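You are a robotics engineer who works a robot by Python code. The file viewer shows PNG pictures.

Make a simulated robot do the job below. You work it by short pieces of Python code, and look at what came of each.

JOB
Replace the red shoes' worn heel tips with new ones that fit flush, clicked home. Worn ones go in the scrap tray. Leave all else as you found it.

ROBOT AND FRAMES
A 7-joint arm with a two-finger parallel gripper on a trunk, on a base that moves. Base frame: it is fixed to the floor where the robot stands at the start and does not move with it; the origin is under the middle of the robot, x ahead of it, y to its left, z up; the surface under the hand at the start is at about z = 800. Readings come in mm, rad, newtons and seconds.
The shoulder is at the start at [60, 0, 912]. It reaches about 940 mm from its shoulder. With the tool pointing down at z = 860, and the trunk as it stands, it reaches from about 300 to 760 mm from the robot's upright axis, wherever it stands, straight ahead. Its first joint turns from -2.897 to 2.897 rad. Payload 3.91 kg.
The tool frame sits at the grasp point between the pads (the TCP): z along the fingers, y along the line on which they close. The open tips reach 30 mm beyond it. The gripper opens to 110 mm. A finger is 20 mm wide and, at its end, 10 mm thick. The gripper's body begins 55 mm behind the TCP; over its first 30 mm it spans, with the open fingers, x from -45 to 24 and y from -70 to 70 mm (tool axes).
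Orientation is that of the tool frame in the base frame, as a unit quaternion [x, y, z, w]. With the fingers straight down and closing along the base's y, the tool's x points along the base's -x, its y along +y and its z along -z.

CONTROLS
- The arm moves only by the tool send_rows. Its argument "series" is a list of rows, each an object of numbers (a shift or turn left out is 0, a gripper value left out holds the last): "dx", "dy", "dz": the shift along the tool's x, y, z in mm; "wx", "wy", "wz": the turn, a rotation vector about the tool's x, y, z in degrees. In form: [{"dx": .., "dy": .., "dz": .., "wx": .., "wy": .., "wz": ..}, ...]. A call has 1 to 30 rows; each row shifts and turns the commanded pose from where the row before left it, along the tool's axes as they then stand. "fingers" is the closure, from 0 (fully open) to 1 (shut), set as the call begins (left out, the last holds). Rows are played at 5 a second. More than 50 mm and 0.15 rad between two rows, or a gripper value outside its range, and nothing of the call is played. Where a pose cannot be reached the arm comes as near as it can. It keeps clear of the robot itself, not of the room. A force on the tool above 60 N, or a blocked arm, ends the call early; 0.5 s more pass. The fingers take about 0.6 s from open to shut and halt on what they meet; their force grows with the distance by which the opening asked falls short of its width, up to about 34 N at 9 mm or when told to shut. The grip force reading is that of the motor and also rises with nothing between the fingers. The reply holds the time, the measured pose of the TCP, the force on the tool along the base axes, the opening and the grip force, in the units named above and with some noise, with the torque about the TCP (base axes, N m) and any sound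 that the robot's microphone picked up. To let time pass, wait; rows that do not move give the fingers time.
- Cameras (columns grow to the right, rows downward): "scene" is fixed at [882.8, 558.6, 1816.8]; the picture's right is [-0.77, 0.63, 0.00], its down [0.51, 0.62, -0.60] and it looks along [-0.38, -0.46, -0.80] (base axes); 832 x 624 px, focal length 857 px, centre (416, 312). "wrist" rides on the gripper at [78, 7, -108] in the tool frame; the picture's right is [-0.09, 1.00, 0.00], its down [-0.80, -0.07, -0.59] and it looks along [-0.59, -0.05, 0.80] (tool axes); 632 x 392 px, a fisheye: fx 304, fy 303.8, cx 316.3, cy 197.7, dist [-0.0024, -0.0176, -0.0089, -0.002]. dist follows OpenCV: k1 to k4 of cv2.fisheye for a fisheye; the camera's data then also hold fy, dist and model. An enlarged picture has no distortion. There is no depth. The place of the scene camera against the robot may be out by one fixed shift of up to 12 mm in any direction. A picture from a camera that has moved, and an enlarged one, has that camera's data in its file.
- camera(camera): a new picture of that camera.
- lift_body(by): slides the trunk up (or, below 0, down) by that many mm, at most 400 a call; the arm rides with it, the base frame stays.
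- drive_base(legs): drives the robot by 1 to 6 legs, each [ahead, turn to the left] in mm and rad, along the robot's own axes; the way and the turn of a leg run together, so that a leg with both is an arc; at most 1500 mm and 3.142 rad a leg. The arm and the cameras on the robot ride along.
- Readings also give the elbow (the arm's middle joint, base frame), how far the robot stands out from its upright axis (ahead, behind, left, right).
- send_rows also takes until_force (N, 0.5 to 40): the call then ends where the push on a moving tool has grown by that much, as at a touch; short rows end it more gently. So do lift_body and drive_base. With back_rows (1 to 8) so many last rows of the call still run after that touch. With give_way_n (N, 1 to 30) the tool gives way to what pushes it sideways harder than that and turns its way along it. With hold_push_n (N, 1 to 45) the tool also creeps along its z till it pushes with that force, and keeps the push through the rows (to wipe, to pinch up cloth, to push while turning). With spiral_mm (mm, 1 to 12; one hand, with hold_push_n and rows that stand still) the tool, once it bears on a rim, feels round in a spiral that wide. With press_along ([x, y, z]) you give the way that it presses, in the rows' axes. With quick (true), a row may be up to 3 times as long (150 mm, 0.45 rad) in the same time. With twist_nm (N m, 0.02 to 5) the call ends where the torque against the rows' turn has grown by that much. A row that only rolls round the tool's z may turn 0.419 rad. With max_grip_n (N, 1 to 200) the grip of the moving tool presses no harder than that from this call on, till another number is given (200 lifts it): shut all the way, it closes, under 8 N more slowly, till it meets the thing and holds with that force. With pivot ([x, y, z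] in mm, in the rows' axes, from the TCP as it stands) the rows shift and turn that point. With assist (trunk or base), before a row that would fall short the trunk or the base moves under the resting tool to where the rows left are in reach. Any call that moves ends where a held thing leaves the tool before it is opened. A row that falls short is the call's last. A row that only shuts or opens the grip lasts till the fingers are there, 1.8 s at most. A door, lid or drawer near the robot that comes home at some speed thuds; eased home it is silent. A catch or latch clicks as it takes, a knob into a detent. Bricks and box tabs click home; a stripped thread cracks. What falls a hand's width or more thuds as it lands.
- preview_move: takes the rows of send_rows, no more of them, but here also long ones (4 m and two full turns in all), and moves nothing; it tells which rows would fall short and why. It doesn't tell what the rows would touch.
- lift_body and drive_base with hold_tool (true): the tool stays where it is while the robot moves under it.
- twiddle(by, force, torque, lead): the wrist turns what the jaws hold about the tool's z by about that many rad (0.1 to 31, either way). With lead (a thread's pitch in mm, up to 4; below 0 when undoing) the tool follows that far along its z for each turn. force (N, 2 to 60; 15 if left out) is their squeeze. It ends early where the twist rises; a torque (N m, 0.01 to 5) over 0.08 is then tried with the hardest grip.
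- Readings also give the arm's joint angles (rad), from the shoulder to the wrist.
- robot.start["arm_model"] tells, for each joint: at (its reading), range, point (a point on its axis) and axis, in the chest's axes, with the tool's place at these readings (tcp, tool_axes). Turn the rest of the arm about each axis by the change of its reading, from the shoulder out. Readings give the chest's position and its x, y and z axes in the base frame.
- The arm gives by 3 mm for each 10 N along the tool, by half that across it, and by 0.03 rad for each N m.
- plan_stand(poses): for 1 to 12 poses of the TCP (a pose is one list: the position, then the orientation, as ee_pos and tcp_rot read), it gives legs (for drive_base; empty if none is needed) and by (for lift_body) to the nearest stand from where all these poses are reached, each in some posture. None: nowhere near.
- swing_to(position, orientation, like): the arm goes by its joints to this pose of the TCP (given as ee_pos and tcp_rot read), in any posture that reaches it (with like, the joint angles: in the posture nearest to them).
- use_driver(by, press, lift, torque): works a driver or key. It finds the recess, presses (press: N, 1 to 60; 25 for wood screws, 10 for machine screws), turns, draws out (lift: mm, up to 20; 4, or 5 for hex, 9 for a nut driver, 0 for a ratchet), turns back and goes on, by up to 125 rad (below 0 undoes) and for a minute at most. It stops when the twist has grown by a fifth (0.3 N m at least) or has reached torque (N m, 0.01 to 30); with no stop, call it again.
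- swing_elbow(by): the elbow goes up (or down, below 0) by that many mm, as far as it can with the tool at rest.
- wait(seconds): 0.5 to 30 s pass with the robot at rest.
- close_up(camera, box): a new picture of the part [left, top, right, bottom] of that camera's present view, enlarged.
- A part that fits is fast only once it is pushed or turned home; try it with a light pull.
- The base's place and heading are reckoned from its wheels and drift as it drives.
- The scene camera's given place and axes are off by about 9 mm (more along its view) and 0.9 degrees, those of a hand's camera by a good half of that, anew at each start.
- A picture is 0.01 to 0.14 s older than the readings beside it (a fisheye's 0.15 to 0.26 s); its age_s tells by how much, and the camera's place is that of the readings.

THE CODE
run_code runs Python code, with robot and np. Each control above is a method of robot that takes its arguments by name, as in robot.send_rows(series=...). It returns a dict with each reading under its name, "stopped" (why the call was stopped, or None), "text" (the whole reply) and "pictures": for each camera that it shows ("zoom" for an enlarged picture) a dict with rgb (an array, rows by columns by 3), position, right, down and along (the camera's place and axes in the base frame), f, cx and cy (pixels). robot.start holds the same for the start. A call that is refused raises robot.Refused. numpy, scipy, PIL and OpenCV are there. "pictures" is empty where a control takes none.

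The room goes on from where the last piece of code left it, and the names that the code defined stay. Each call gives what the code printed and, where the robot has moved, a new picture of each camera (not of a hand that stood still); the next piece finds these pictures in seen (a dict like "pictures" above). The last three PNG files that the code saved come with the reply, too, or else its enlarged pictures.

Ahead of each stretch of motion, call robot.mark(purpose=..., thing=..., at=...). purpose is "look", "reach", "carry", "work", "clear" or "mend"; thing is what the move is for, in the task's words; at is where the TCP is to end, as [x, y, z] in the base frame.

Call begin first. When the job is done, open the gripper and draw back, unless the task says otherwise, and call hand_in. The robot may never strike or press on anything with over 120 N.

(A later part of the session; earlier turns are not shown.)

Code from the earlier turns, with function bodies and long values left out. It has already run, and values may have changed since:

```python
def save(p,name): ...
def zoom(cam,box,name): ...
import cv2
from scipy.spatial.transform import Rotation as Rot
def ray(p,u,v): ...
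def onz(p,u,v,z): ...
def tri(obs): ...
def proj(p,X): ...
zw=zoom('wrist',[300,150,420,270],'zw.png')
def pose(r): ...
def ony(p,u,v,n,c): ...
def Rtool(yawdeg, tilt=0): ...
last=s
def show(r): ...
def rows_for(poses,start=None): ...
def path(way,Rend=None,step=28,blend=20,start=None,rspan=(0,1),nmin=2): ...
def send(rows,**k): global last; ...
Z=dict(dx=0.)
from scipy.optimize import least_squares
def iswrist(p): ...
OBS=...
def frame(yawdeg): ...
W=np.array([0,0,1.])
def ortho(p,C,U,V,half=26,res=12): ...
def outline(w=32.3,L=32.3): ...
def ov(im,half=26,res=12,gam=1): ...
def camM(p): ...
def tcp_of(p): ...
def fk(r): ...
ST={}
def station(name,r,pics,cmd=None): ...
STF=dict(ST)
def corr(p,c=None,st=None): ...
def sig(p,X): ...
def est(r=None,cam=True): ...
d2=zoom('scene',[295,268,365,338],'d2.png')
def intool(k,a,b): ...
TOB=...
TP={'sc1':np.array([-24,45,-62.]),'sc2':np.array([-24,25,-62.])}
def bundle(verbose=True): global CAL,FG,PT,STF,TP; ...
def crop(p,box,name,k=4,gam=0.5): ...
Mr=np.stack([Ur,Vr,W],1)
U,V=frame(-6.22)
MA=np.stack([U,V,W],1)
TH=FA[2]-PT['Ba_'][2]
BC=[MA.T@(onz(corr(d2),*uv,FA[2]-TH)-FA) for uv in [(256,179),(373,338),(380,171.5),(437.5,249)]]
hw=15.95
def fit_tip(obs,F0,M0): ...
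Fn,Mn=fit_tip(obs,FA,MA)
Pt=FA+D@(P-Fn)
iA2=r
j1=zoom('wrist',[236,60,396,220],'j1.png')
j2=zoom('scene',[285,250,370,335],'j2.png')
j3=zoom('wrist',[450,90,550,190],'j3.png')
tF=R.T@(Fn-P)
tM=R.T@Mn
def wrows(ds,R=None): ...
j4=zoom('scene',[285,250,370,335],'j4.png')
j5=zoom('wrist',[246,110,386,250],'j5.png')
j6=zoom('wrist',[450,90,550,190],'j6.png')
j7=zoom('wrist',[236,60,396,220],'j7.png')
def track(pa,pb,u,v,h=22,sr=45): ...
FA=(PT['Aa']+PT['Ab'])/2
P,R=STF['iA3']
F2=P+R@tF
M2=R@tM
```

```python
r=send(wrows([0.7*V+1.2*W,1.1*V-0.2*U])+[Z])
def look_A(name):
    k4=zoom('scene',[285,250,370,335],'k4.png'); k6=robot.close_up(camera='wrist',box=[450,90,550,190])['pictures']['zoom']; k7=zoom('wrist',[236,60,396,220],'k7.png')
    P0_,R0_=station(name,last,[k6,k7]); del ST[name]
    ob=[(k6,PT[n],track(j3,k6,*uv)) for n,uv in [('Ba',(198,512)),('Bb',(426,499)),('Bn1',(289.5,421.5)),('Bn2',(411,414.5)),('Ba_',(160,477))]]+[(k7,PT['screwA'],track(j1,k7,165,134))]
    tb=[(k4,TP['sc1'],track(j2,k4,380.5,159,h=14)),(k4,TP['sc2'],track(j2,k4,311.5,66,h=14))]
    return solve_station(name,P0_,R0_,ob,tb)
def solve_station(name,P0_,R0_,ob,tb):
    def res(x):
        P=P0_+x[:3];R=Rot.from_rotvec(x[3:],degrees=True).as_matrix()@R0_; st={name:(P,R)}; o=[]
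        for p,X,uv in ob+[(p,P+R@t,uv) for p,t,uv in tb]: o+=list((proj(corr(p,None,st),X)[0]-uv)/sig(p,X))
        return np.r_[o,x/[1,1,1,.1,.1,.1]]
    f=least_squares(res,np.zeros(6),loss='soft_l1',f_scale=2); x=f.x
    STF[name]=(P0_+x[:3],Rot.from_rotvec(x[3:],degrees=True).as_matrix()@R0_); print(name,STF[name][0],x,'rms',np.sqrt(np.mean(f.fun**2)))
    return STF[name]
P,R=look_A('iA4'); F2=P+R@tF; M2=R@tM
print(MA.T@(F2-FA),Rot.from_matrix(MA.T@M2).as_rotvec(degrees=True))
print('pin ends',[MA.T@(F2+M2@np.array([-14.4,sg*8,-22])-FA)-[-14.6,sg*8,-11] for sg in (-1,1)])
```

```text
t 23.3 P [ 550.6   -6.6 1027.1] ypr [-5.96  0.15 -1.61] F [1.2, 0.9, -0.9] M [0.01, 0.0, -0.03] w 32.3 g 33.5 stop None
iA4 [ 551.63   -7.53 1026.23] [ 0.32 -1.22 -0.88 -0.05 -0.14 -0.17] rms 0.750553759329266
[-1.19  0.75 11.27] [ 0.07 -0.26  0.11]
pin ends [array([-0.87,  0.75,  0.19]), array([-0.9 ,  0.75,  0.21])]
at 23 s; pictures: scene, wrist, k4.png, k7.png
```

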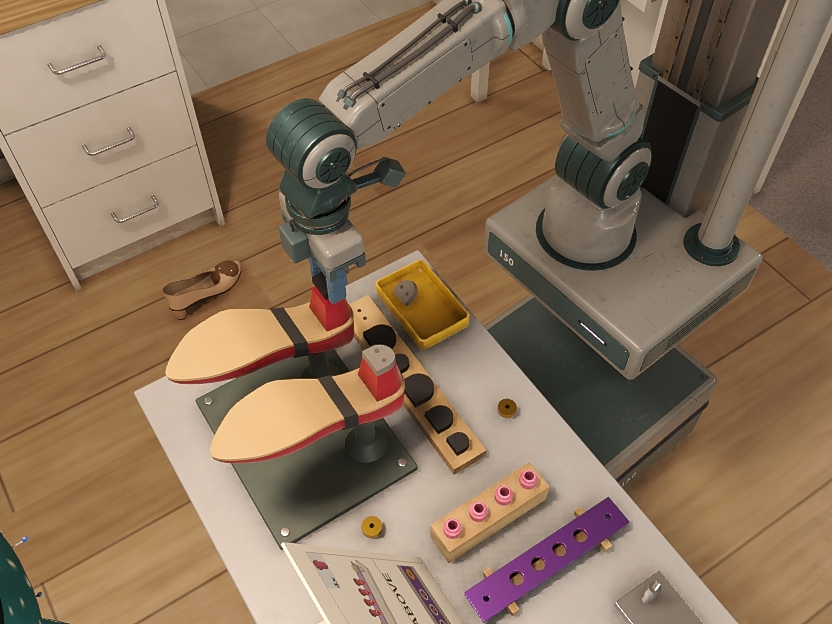

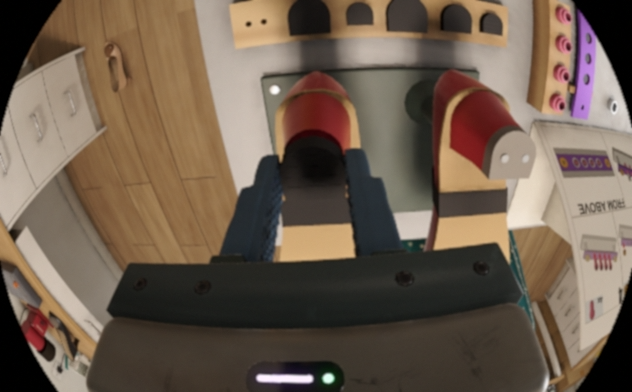

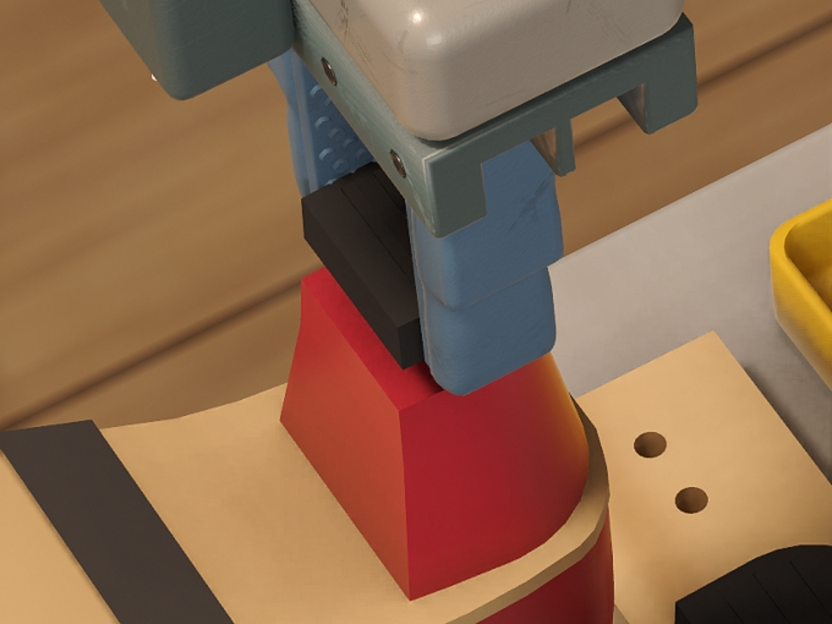

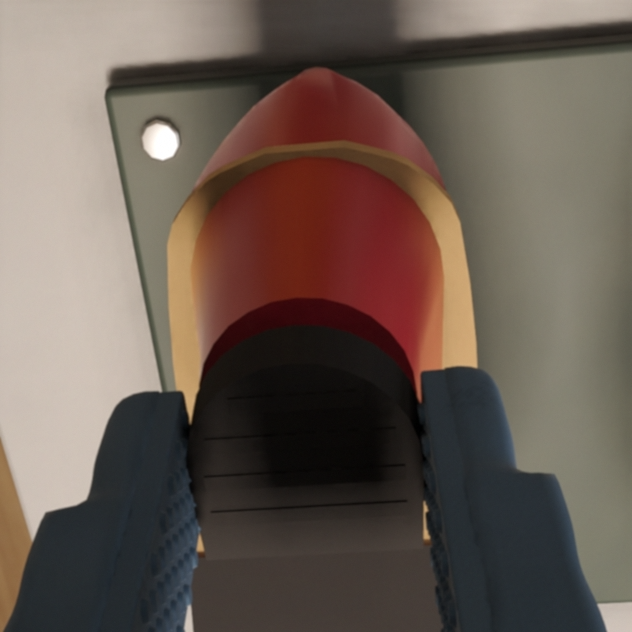

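```python
r=send(wrows([0.8*U-0.6*V]))
pa=(pose(last)[1].T@(-W)).tolist()
r=send([Z]*3,hold_push_n=30,spiral_mm=3,press_along=pa)
m1=zoom('scene',[285,250,370,335],'m1.png'); m2=zoom('wrist',[246,110,386,250],'m2.png')
```

```text
t 23.6 P [ 550.6   -6.7 1027.1] ypr [-5.96  0.15 -1.61] F [0.8, 0.0, -1.2] M [0.0, 0.02, 0.01] w 32.3 g 33.8 stop None
t 27.4 P [ 552.8   -7.7 1015.5] ypr [-6.19 -0.05 -0.91] F [-3.6, -0.8, 1.7] M [0.13, 0.12, 0.0] w 32.3 g 34.4 stop stopped in row 3: it sank and bears again, or is held from two sides; the commanded pose is now the measured one
    mean force: [0.85, -0.23, 10.5]
    the tool went since the first touch: [0.0, -0.4, -6.9]
    heard: snap
    stopped in row 3: it sank and bears again, or is held from two sides; the commanded pose is now the measured one
at 27 s; pictures: scene, wrist, m1.png, m2.png
```

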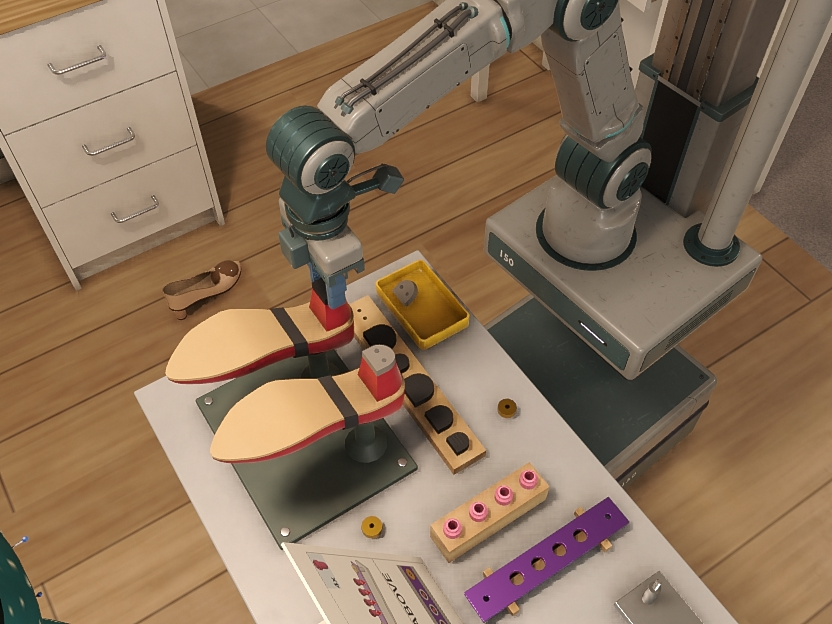

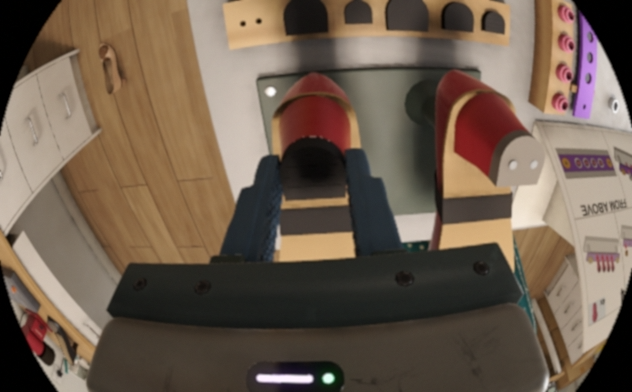

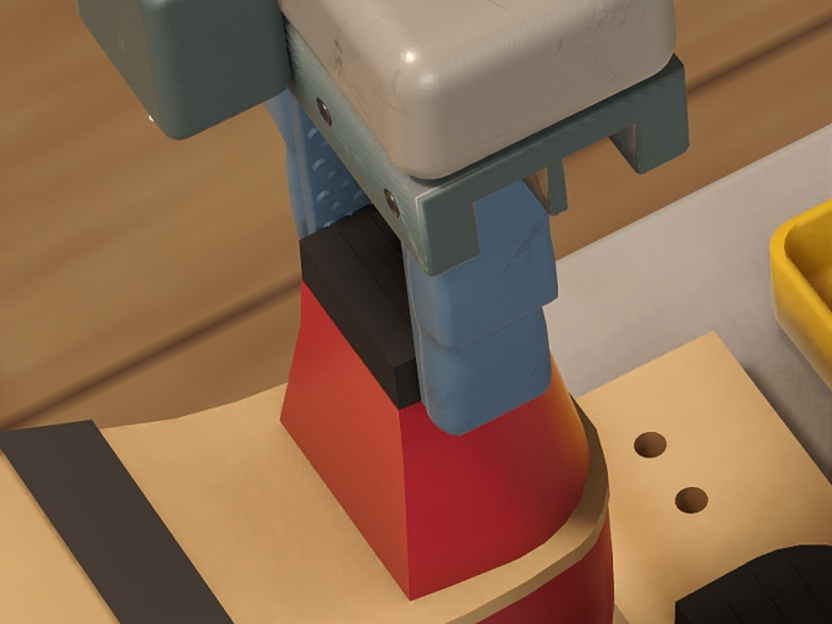

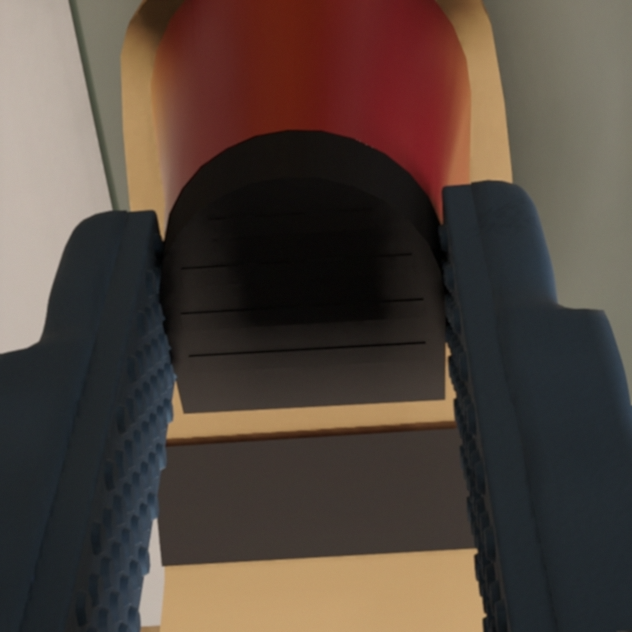

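```python
robot.mark(purpose='work',thing='new heel tip on the first red shoe (light pull to check)',at=[552.8,-8.5,1016])
r=send(wrows([0.8*W]*3)+[Z,Z],until_force=8)
m3=zoom('scene',[285,250,370,335],'m3.png')
print(track(m1,m3,301,240,h=10),track(m1,m3,394,366,h=10))
```

```text
t 28.6 P [ 552.9   -7.7 1015.5] ypr [-6.07 -0.05 -1.03] F [-4.7, 0.0, -5.1] M [0.08, 0.11, 0.03] w 32.3 g 34.5 stop None
    mean force: [-4.27, -0.43, -4.39]
(300.9182617291808, 240.14740686118603) (394.16092732548714, 366.3135423362255)
at 29 s; pictures: scene, wrist, m3.png
```

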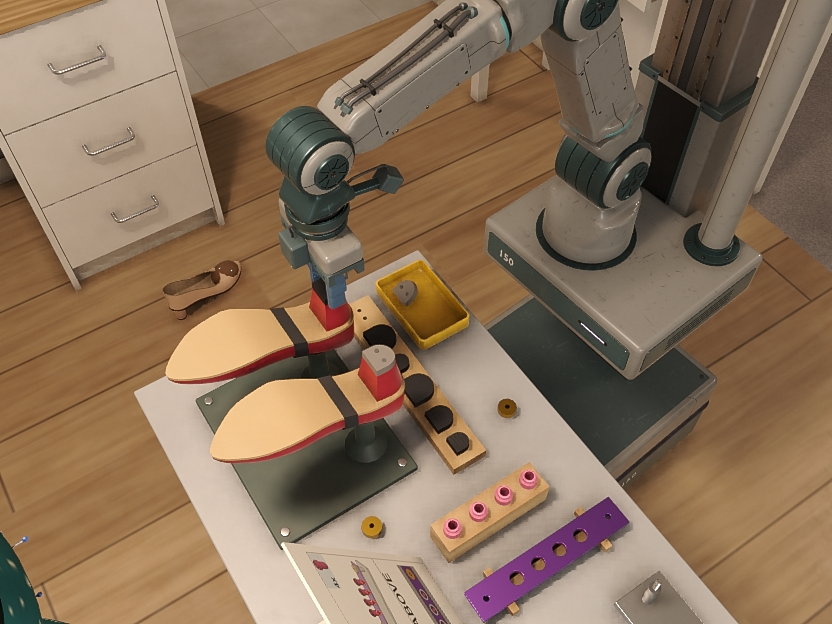

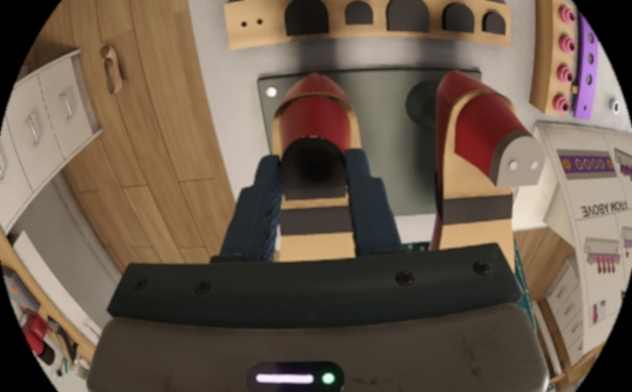

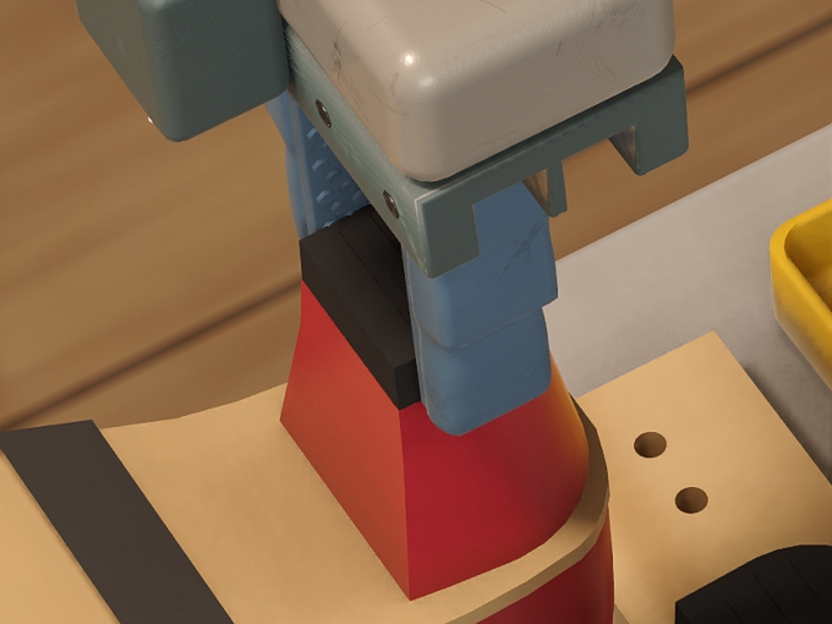

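```python
sc=seen['scene']
print([onz(corr(sc),283,543,z) for z in (900,950,1000,1050,1100)])
FB=(PT['Ba']+PT['Bb'])/2
GB=FB-13.3*U; GB[2]=FB[2]+20.8; print(GB)
robot.mark(purpose='clear',thing='new heel tip on the first red shoe',at=[553,-8,1045])
r=send([Z],width=50)
st=est()
robot.mark(purpose='reach',thing='worn heel tip of the second red shoe',at=GB.tolist())
ps=path([[st[0][0],st[0][1],1052],[GB[0],GB[1],1052],GB],Rtool(-6.15),step=24,blend=18,start=st,rspan=(.15,.8))
r=send(rows_for(ps,st)+[Z])
gB0=r
n1=zoom('wrist',[246,110,386,250],'n1.png'); n2=zoom('scene',[335,315,420,400],'n2.png'); n3=zoom('wrist',[70,110,170,210],'n3.png')
```

```text
[array([763.79, 186.23, 900.  ]), array([769.74, 206.39, 950.  ]), array([ 775.69,  226.55, 1000.  ]), array([ 781.64,  246.71, 1050.  ]), array([ 787.59,  266.87, 1100.  ])]
[ 565.41  110.03 1016.29]
t 29.6 P [ 553.    -7.6 1015.5] ypr [-6.07 -0.05 -1.03] F [0.3, -0.6, 0.6] M [-0.02, 0.02, 0.03] w 50.1 g 0.1 stop None
    mean force: [-0.5, 0.12, -0.15]
t 32.4 P [ 567.9  110.4 1016.4] ypr [-6.31 -0.11  0.01] F [0.0, 0.4, -0.6] M [0.01, -0.03, -0.02] w 50.1 g 0.0 stop None
at 32 s; pictures: scene, wrist, n1.png, n2.png, n3.png
```

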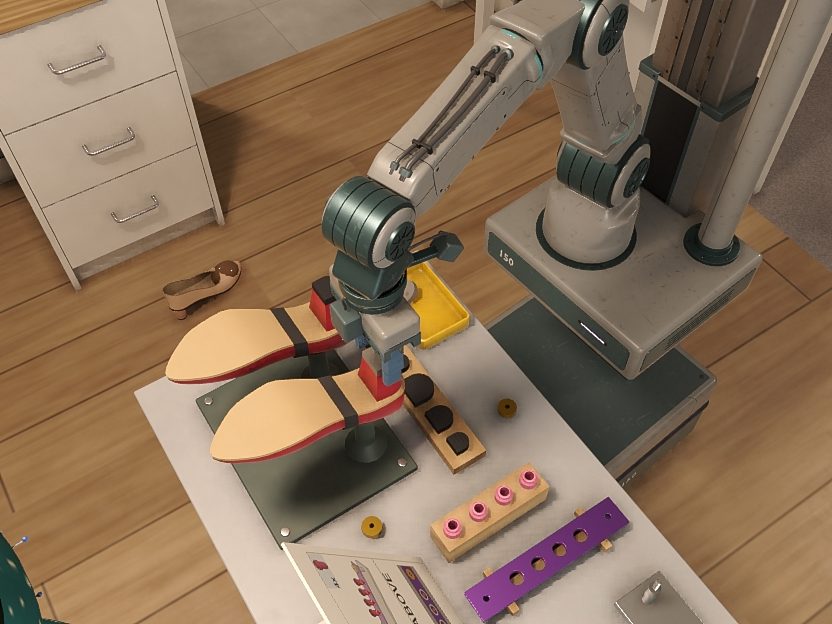

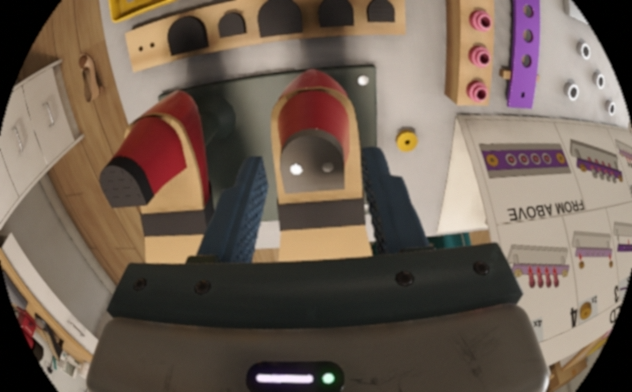

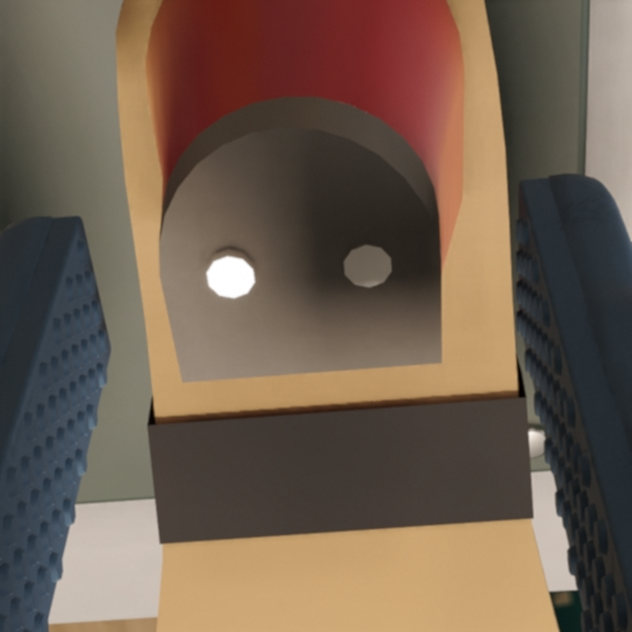

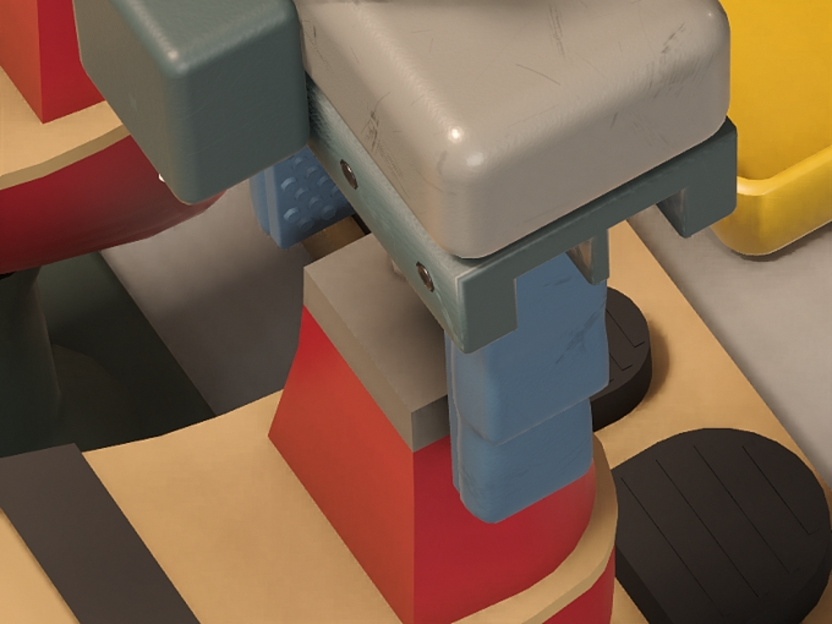

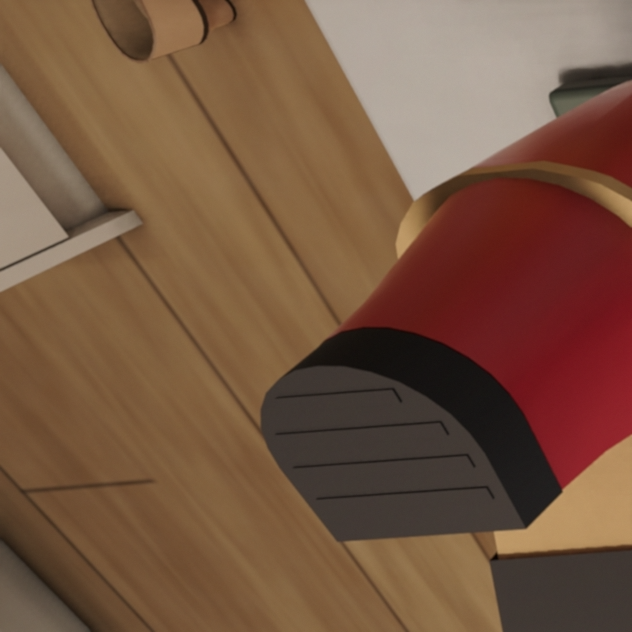

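```python
n4=zoom('wrist',[270,0,420,120],'n4.png')
station('gB',gB0,[n1,n3,n4])
for n,uv in [('Ba',(182,382)),('Bb',(441,362)),('Bn1',(231,276.5)),('Bn2',(367.5,266.5))]: OBS[n].append((n1,*uv))
TOB['sc1'].append((n2,'gB',425,276)); TOB['sc2'].append((n2,'gB',348.5,174))
bundle(); intool('gB','Ba','Bb')
print([MA.T@(onz(corr(n3),*uv,PT['Aa'][2])-(PT['Aa']+PT['Ab'])/2) for uv in [(337,541),(526,527)]])
```

```text
cal [ 2.21 -3.05 -2.35  0.18 -0.29  0.11  5.92 -6.12  6.62 -0.39 -0.13  0.03
 -0.45  0.87 -0.01] rms 0.6539675081323751 [(('screwA', 149, 121), -5.1), ('iA', 3.2), ('iA', 3.1), (('hA', 231, 225), 2.0), (('sc2', 'hA', 250, 125), 2.0)]
s [ 449.71  -32.08 1052.14] [ 0.4   0.09 -0.11] [ 0.   -0.01 -0.04]
hA [ 558.12  -10.15 1046.9 ] [-0.91  0.21 -0.66] [-6.41 -0.12  0.09]
gA [ 552.43   -9.93 1017.03] [-0.04  0.09 -0.09] [-6.4  -0.12 -0.04]
h1 [474.02 -59.24 864.92] [-0.7  -0.3  -0.05] [-6.94 -0.17  0.17]
gA1 [ 552.5    -8.95 1015.63] [-0.49  0.15 -0.52] [-6.45 -0.1   0.08]
iA [ 554.45   -8.97 1036.4 ] [1.87 0.38 1.94] [-4.96  0.1   0.21]
iA2 [ 553.16   -9.52 1026.54] [0.26 0.42 0.26] [-5.9   0.01 -1.59]
iA3 [ 552.17   -9.95 1025.72] [-0.13 -1.11 -0.63] [-5.99 -0.42 -1.8 ]
gB [ 568.14  110.31 1018.18] [ 0.54 -0.36  1.01] [-6.27 -0.22 -0.08]
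Aa Ab [565.79 -10.53 995.35] 31.96 -6.24
Ba Bb [578.53 108.72 995.36] 31.79 -6.1
t5a t5b [512.68 142.63 828.14] 31.73 -6.71
rack0 rack1 [463.96  67.08 817.5 ] 299.16 -6.8
Aa Ba [570.45  33.25 995.34] 120.02 -6.12
gB front mid in tool [-10.42  -0.42  22.87] angle -0.16393983347076854
[array([ -0.09, -15.27,   0.02]), array([-0.06, 16.39,  0.02])]
at 32 s; pictures: n4.png
```

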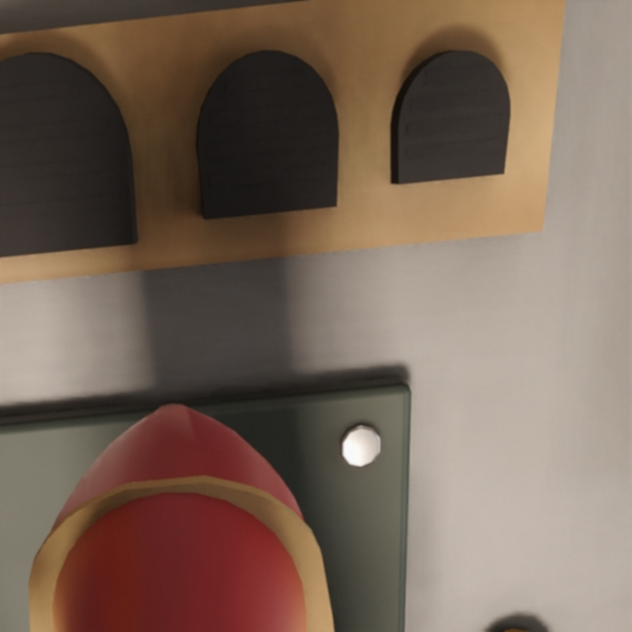

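```python
OBS['screwB'].append((n4,361,446)); OBS['t5a'].append((n4,205,219)); OBS['t5b'].append((n4,337,206)); OBS['t6b'].append((n4,504,173)); OBS['rack2'].append((n4,543,230))
r=send([dict(dx=1.7,dy=-0.2,dz=1.2),dict(dx=1.1,dy=-0.1,dz=1.1)],width=39)
r=send([Z,Z],fingers=1)
gB1=r
o1=zoom('wrist',[246,110,386,250],'o1.png')
if 30<r['grip_width']<33:
    robot.mark(purpose='work',thing='worn heel tip of the second red shoe (pull it off)',at=[565.4,110,1044])
    r=send([dict(dz=-d) for d in (1,2,2,2,2,3,4,5,5,2)])
    o2=zoom('wrist',[246,90,386,230],'o2.png')
```

```text
t 33.2 P [ 563.8  110.  1016.1] ypr [-6.31 -0.11  0.01] F [-0.1, 0.9, -0.4] M [0.02, -0.01, 0.0] w 39.2 g 0.1 stop None
t 33.9 P [ 563.5  110.7 1015. ] ypr [-6.19 -0.11  0.01] F [0.9, 0.7, 0.5] M [0.03, -0.03, -0.03] w 32.4 g 34.4 stop None
    mean force: [0.43, 0.99, 0.66]
t 36.3 P [ 563.3  109.3 1043.5] ypr [-6.31 -0.22  0.13] F [-0.1, 0.0, 0.5] M [0.0, 0.03, 0.0] w 32.4 g 34.5 stop None
    heard: pop
at 36 s; pictures: scene, wrist, o1.png, o2.png
```

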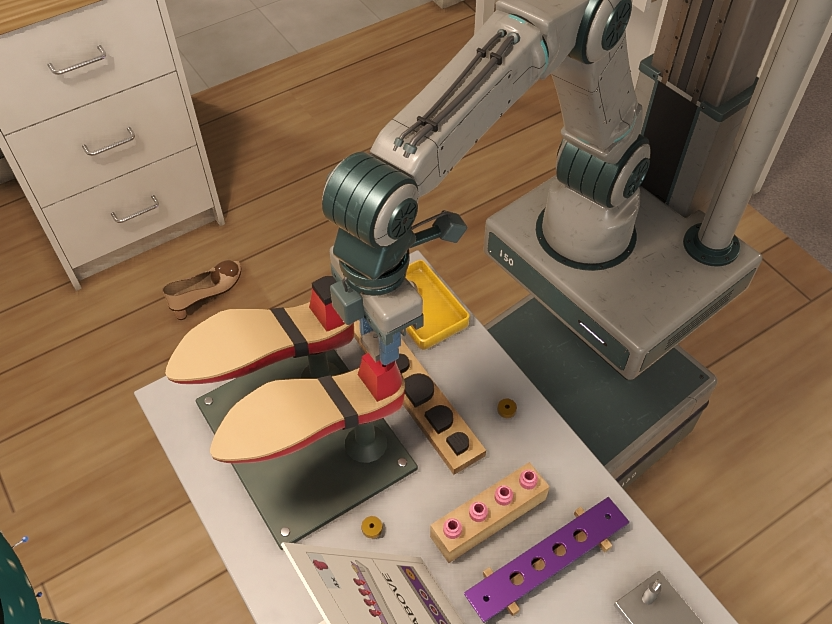

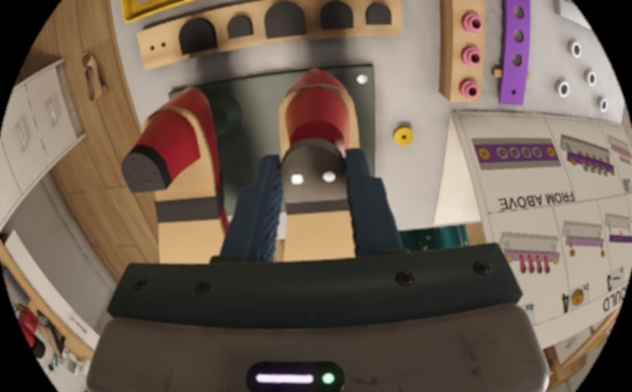

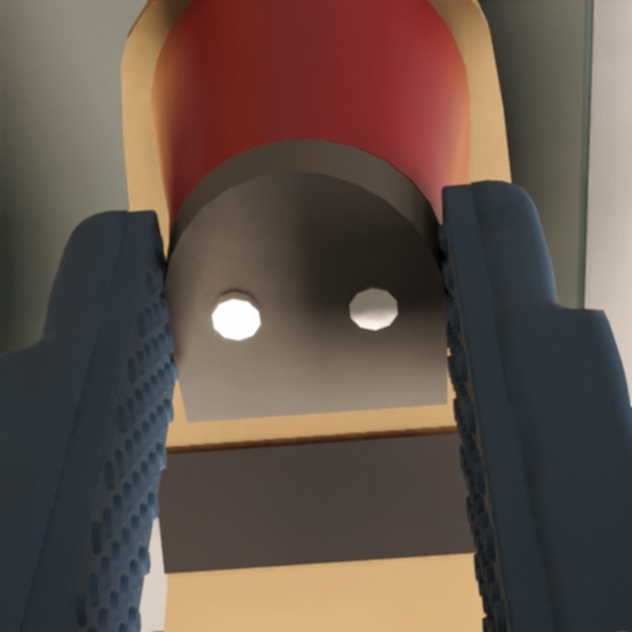

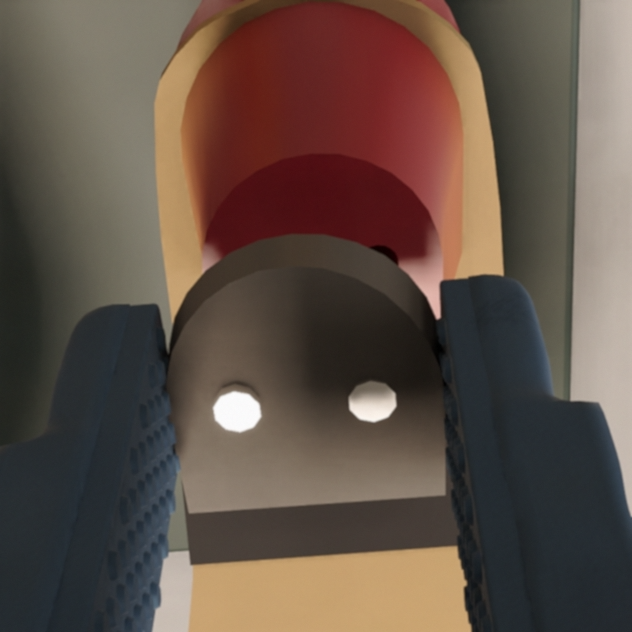

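```python
st=est(); print(st[0])
robot.mark(purpose='carry',thing='worn heel tip to the scrap tray',at=[396,5,846])
rows=rows_for(path([[402,9,1046],[396,5,855]],Rtool(-6.0),step=42,blend=110,start=st),st)
r=send(rows)
r=send([dict(dz=3)]*4,until_force=2.5)
q1=zoom('scene',[345,335,415,405],'q1.png')
bundle()
U,V=frame(-6.15); MB=np.stack([U,V,W],1); FB=(PT['Ba']+PT['Bb'])/2
Ur,Vr=frame(-6.8); Mr=np.stack([Ur,Vr,W],1); F5=(PT['t5a']+PT['t5b'])/2
FA=(PT['Aa']+PT['Ab'])/2
for n,ob in [('upper back',[(zw,237,55),(j7,329,57)]),('sole',[(zw,262,211),(j7,332,133)])]:
    X,e=tri([(corr(p),u,v) for p,u,v in ob]); print(n,MB.T@(X-FA),X[2],e)
print('heel B front from tip5 front',Mr.T@(FB-F5))
```

```text
[ 563.28  109.39 1043.41]
t 39.2 P [396.3   4.3 855. ] ypr [-6.31 -0.22  0.13] F [0.6, -0.8, 0.5] M [-0.01, -0.03, -0.01] w 32.4 g 33.9 stop None
t 40.7 P [396.5   3.9 844.9] ypr [-6.31 -0.23  0.01] F [0.0, -0.4, 0.7] M [0.0, 0.02, 0.01] w 32.4 g 33.4 stop stopped in row 4: the force on the tool changed by as much as was asked; the commanded pose now lies on the row's line, as far along as the tool got
    stopped in row 4: the force on the tool changed by as much as was asked; the commanded pose now lies on the row's line, as far along as the tool got
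cal [ 2.12 -3.   -2.42  0.2  -0.26  0.11  6.13 -6.31  5.32 -0.4  -0.13  0.02
 -0.44  0.88  0.  ] rms 0.6398749869745373 [(('screwA', 149, 121), -5.0), ('iA', 3.2), ('iA', 3.1), (('hA', 231, 225), 2.1), ('iA3', -1.8)]
s [ 449.78  -32.12 1052.12] [ 0.48  0.05 -0.13] [ 0.01  0.02 -0.05]
hA [ 558.13  -10.12 1046.88] [-0.9   0.23 -0.68] [-6.41 -0.13  0.08]
gA [ 552.41   -9.9  1017.01] [-0.05  0.13 -0.11] [-6.4  -0.13 -0.05]
h1 [473.95 -59.23 864.79] [-0.77 -0.29 -0.18] [-6.94 -0.16  0.18]
gA1 [ 552.49   -8.92 1015.62] [-0.5   0.17 -0.54] [-6.45 -0.1   0.08]
iA [ 554.45   -8.93 1036.39] [1.86 0.42 1.92] [-4.96  0.09  0.19]
iA2 [ 553.13   -9.52 1026.53] [0.22 0.42 0.26] [-5.9   0.   -1.59]
iA3 [ 552.14   -9.95 1025.71] [-0.16 -1.11 -0.65] [-5.98 -0.43 -1.8 ]
gB [ 568.07  110.41 1018.24] [ 0.48 -0.26  1.07] [-6.28 -0.21 -0.05]
Aa Ab [565.8 -10.5 995.3] 31.98 -6.22
Ba Bb [578.52 108.84 995.31] 31.82 -6.1
t5a t5b [512.6  142.87 827.91] 31.8 -6.74
rack0 rack1 [463.85  67.22 817.26] 299.46 -6.78
Aa Ba [570.45  33.31 995.3 ] 120.1 -6.1
upper back [ -39.73    0.6  -116.27] 879.0281804563934 [0.1, 0.1]
sole [-39.01   1.64 -60.55] 934.7474385511973 [1.02, 1.02]
heel B front from tip5 front [ 69.49 -25.98 167.4 ]
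at 41 s; pictures: scene, wrist, q1.png
```

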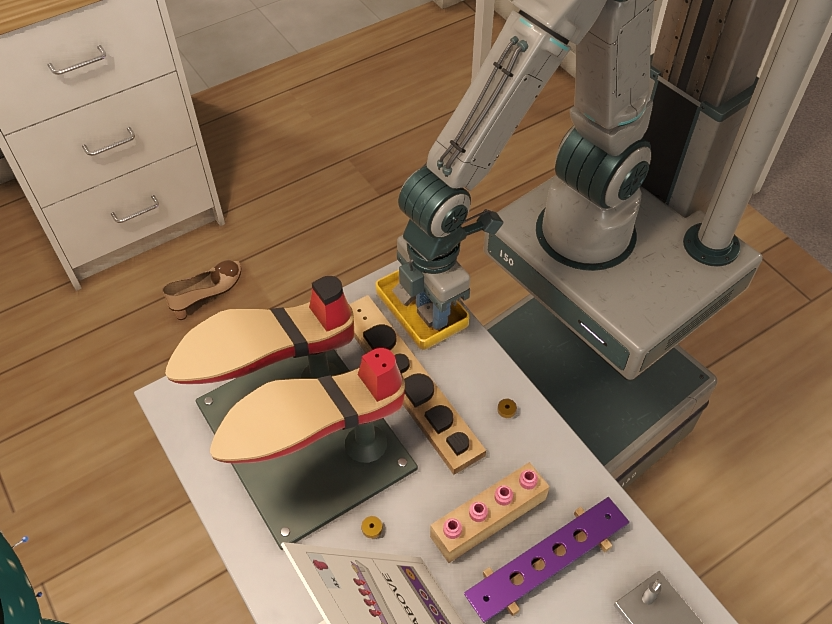

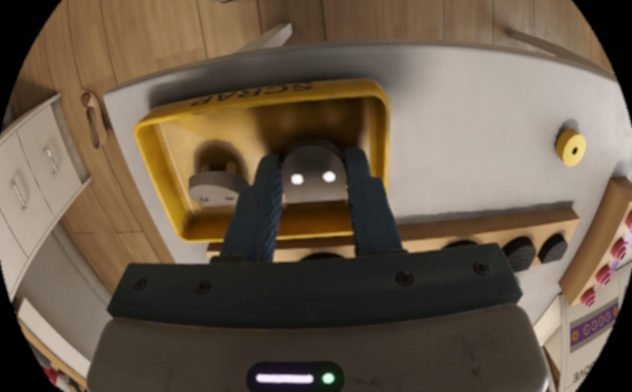

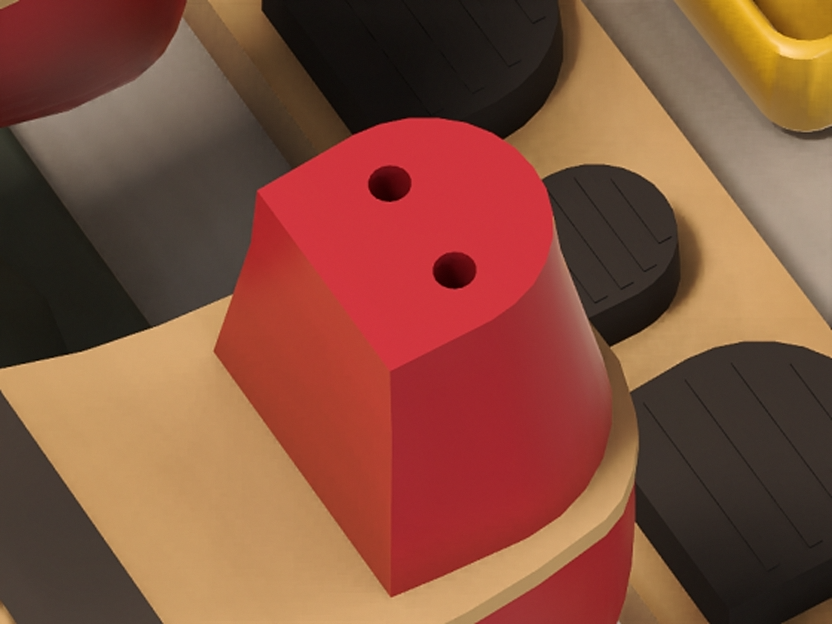

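```python
G5=F5-17.1*Ur; G5[2]=849.5; R5=Rtool(-6.8,8); print(G5,R5[:,2])
robot.mark(purpose='clear',thing='worn heel tip in the scrap tray',at=[396,5,885])
r=send([Z],width=38)
st=est()
robot.mark(purpose='reach',thing='new medium heel tip (fifth in the rack)',at=G5.tolist())
w2=G5-6*Ur; w2[2]=890
ps=path([[st[0][0],st[0][1],890],w2,G5+[0,0,14]],R5,step=30,blend=22,start=st,rspan=(.15,.7))
r=send(rows_for(ps,st)+[Z])
h5=r
s1=zoom('wrist',[216,90,416,260],'s1.png'); s2=zoom('scene',[380,340,500,460],'s2.png')
```

```text
[495.62 144.9  849.5 ] [ 0.14 -0.02 -0.99]
t 41.2 P [396.4   4.  844.8] ypr [-5.84 -0.34  0.02] F [1.2, -0.5, -0.4] M [0.01, 0.0, 0.03] w 38.3 g 0.1 stop None
    mean force: [0.0, -0.02, 0.54]
t 44.0 P [497.3 143.7 863.2] ypr [-7.01 -7.81  0.02] F [0.1, -0.9, 0.1] M [-0.01, 0.0, -0.04] w 38.3 g 0.0 stop None
at 44 s; pictures: scene, wrist, s1.png, s2.png
```

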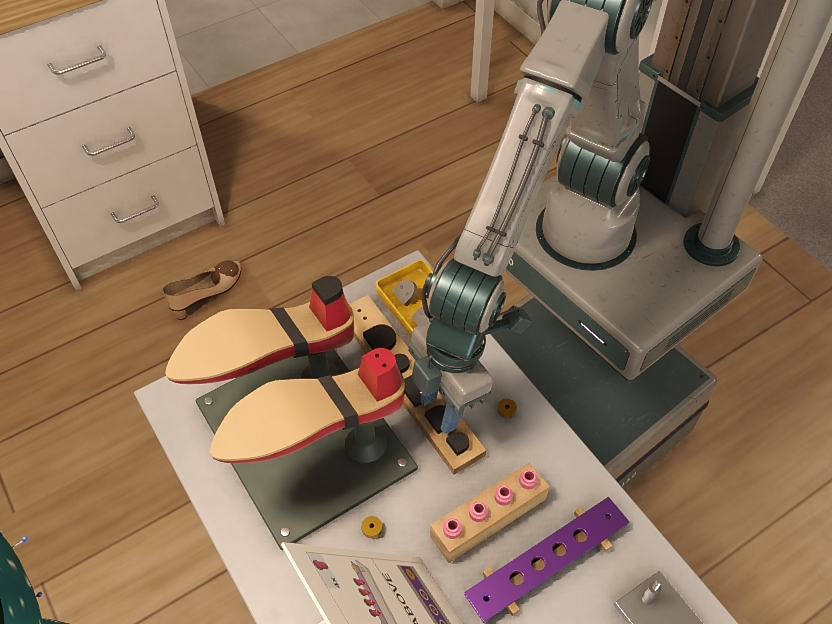

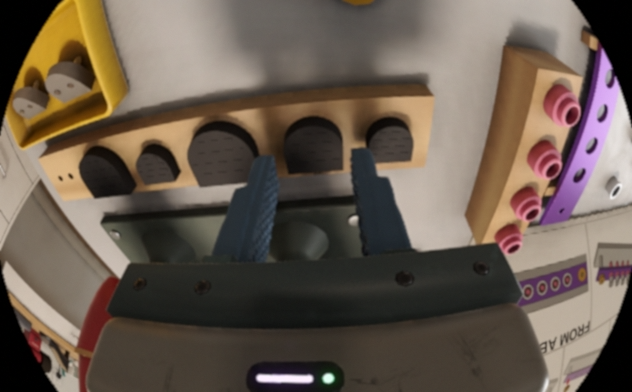

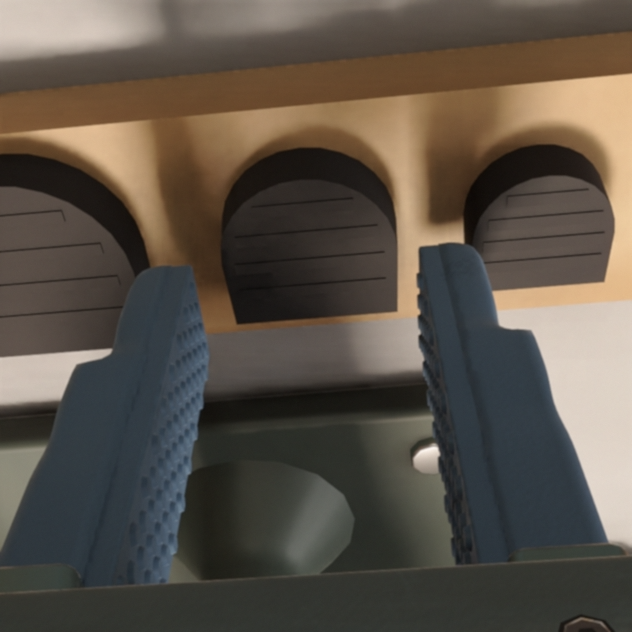

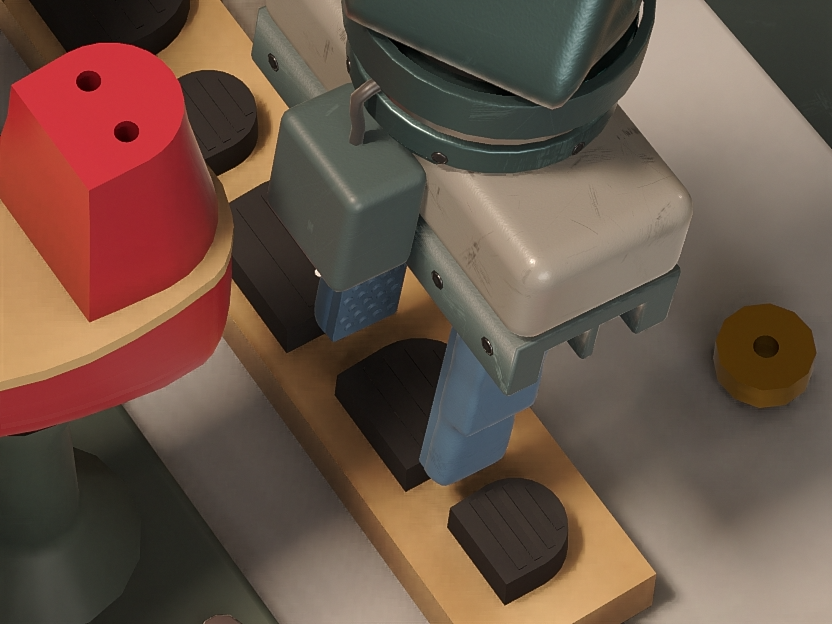

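```python
station('h5',h5,[s1])
OBS['t5a'].append((s1,237,324)); OBS['t5b'].append((s1,397,311)); OBS['t6b'].append((s1,604,281))
TOB['sc1'].append((s2,'h5',488,346)); TOB['sc2'].append((s2,'h5',437,280))
bundle()
F5=(PT['t5a']+PT['t5b'])/2; P,R=STF['h5']
print('fingertip centre from tip front',Mr.T@(P+30*R[:,2]-F5))
```

```text
cal [ 2.2  -2.86 -2.63  0.23 -0.28  0.08  6.33 -6.13  5.08 -0.39 -0.14 -0.02
 -0.43  0.92 -0.06] rms 0.6640126840179087 [(('screwA', 149, 121), -5.0), ('h5', 3.3), ('iA', 3.0), ('iA', 3.0), (('hA', 231, 225), 2.0)]
s [ 449.68  -32.16 1052.05] [ 0.38  0.01 -0.2 ] [ 0.01  0.01 -0.05]
hA [ 558.12  -10.11 1046.77] [-0.91  0.24 -0.79] [-6.4  -0.13  0.07]
gA [ 552.38   -9.9  1016.9 ] [-0.09  0.12 -0.22] [-6.4  -0.13 -0.06]
h1 [473.79 -59.37 864.55] [-0.92 -0.44 -0.42] [-6.94 -0.16  0.16]
gA1 [ 552.42   -8.92 1015.55] [-0.58  0.17 -0.61] [-6.45 -0.09  0.08]
iA [ 554.41   -8.94 1036.27] [1.83 0.42 1.8 ] [-4.96  0.09  0.2 ]
iA2 [ 553.1    -9.51 1026.41] [0.19 0.43 0.14] [-5.9  0.  -1.6]
iA3 [ 552.11   -9.95 1025.58] [-0.19 -1.11 -0.77] [-5.98 -0.43 -1.8 ]
gB [ 567.97  110.45 1018.07] [ 0.38 -0.22  0.89] [-6.27 -0.22 -0.06]
h5 [498.05 144.18 865.73] [1.1  0.24 1.96] [-6.97 -7.8   0.03]
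Aa Ab [565.77 -10.5  995.28] 32.01 -6.18
Ba Bb [578.41 108.9  995.27] 31.83 -6.06
t5a t5b [512.34 142.84 827.68] 31.73 -6.67
rack0 rack1 [463.61  67.1  817.07] 299.62 -6.75
Aa Ba [570.39  33.33 995.27] 120.15 -6.06
fingertip centre from tip front [-10.28  -0.36   8.32]
at 44 s; pictures: none, as the robot has not moved
```

```python
r=send(wrows([-1.2*Ur-4*W,-1.0*Ur-4*W,-4*W,-3*W]),until_force=5)
s3=zoom('wrist',[246,110,386,250],'s3.png')
if r['stopped'] is None:
    r=send([Z,Z],fingers=1)
    g5=r
    s4=zoom('wrist',[246,110,386,250],'s4.png'); s5=zoom('scene',[405,370,490,455],'s5.png')
```

```text
t 45.1 P [495.  143.3 850.4] ypr [-7.01 -7.81  0.02] F [0.2, -0.2, 0.7] M [-0.01, -0.01, 0.01] w 38.3 g 0.1 stop None
t 45.9 P [495.2 145.  846.7] ypr [-7.02 -7.8   0.13] F [-0.8, 0.3, 1.2] M [0.01, 0.01, -0.03] w 32.2 g 33.8 stop None
    mean force: [-0.01, 0.15, 0.45]
at 46 s; pictures: scene, wrist, s3.png, s4.png, s5.png
```

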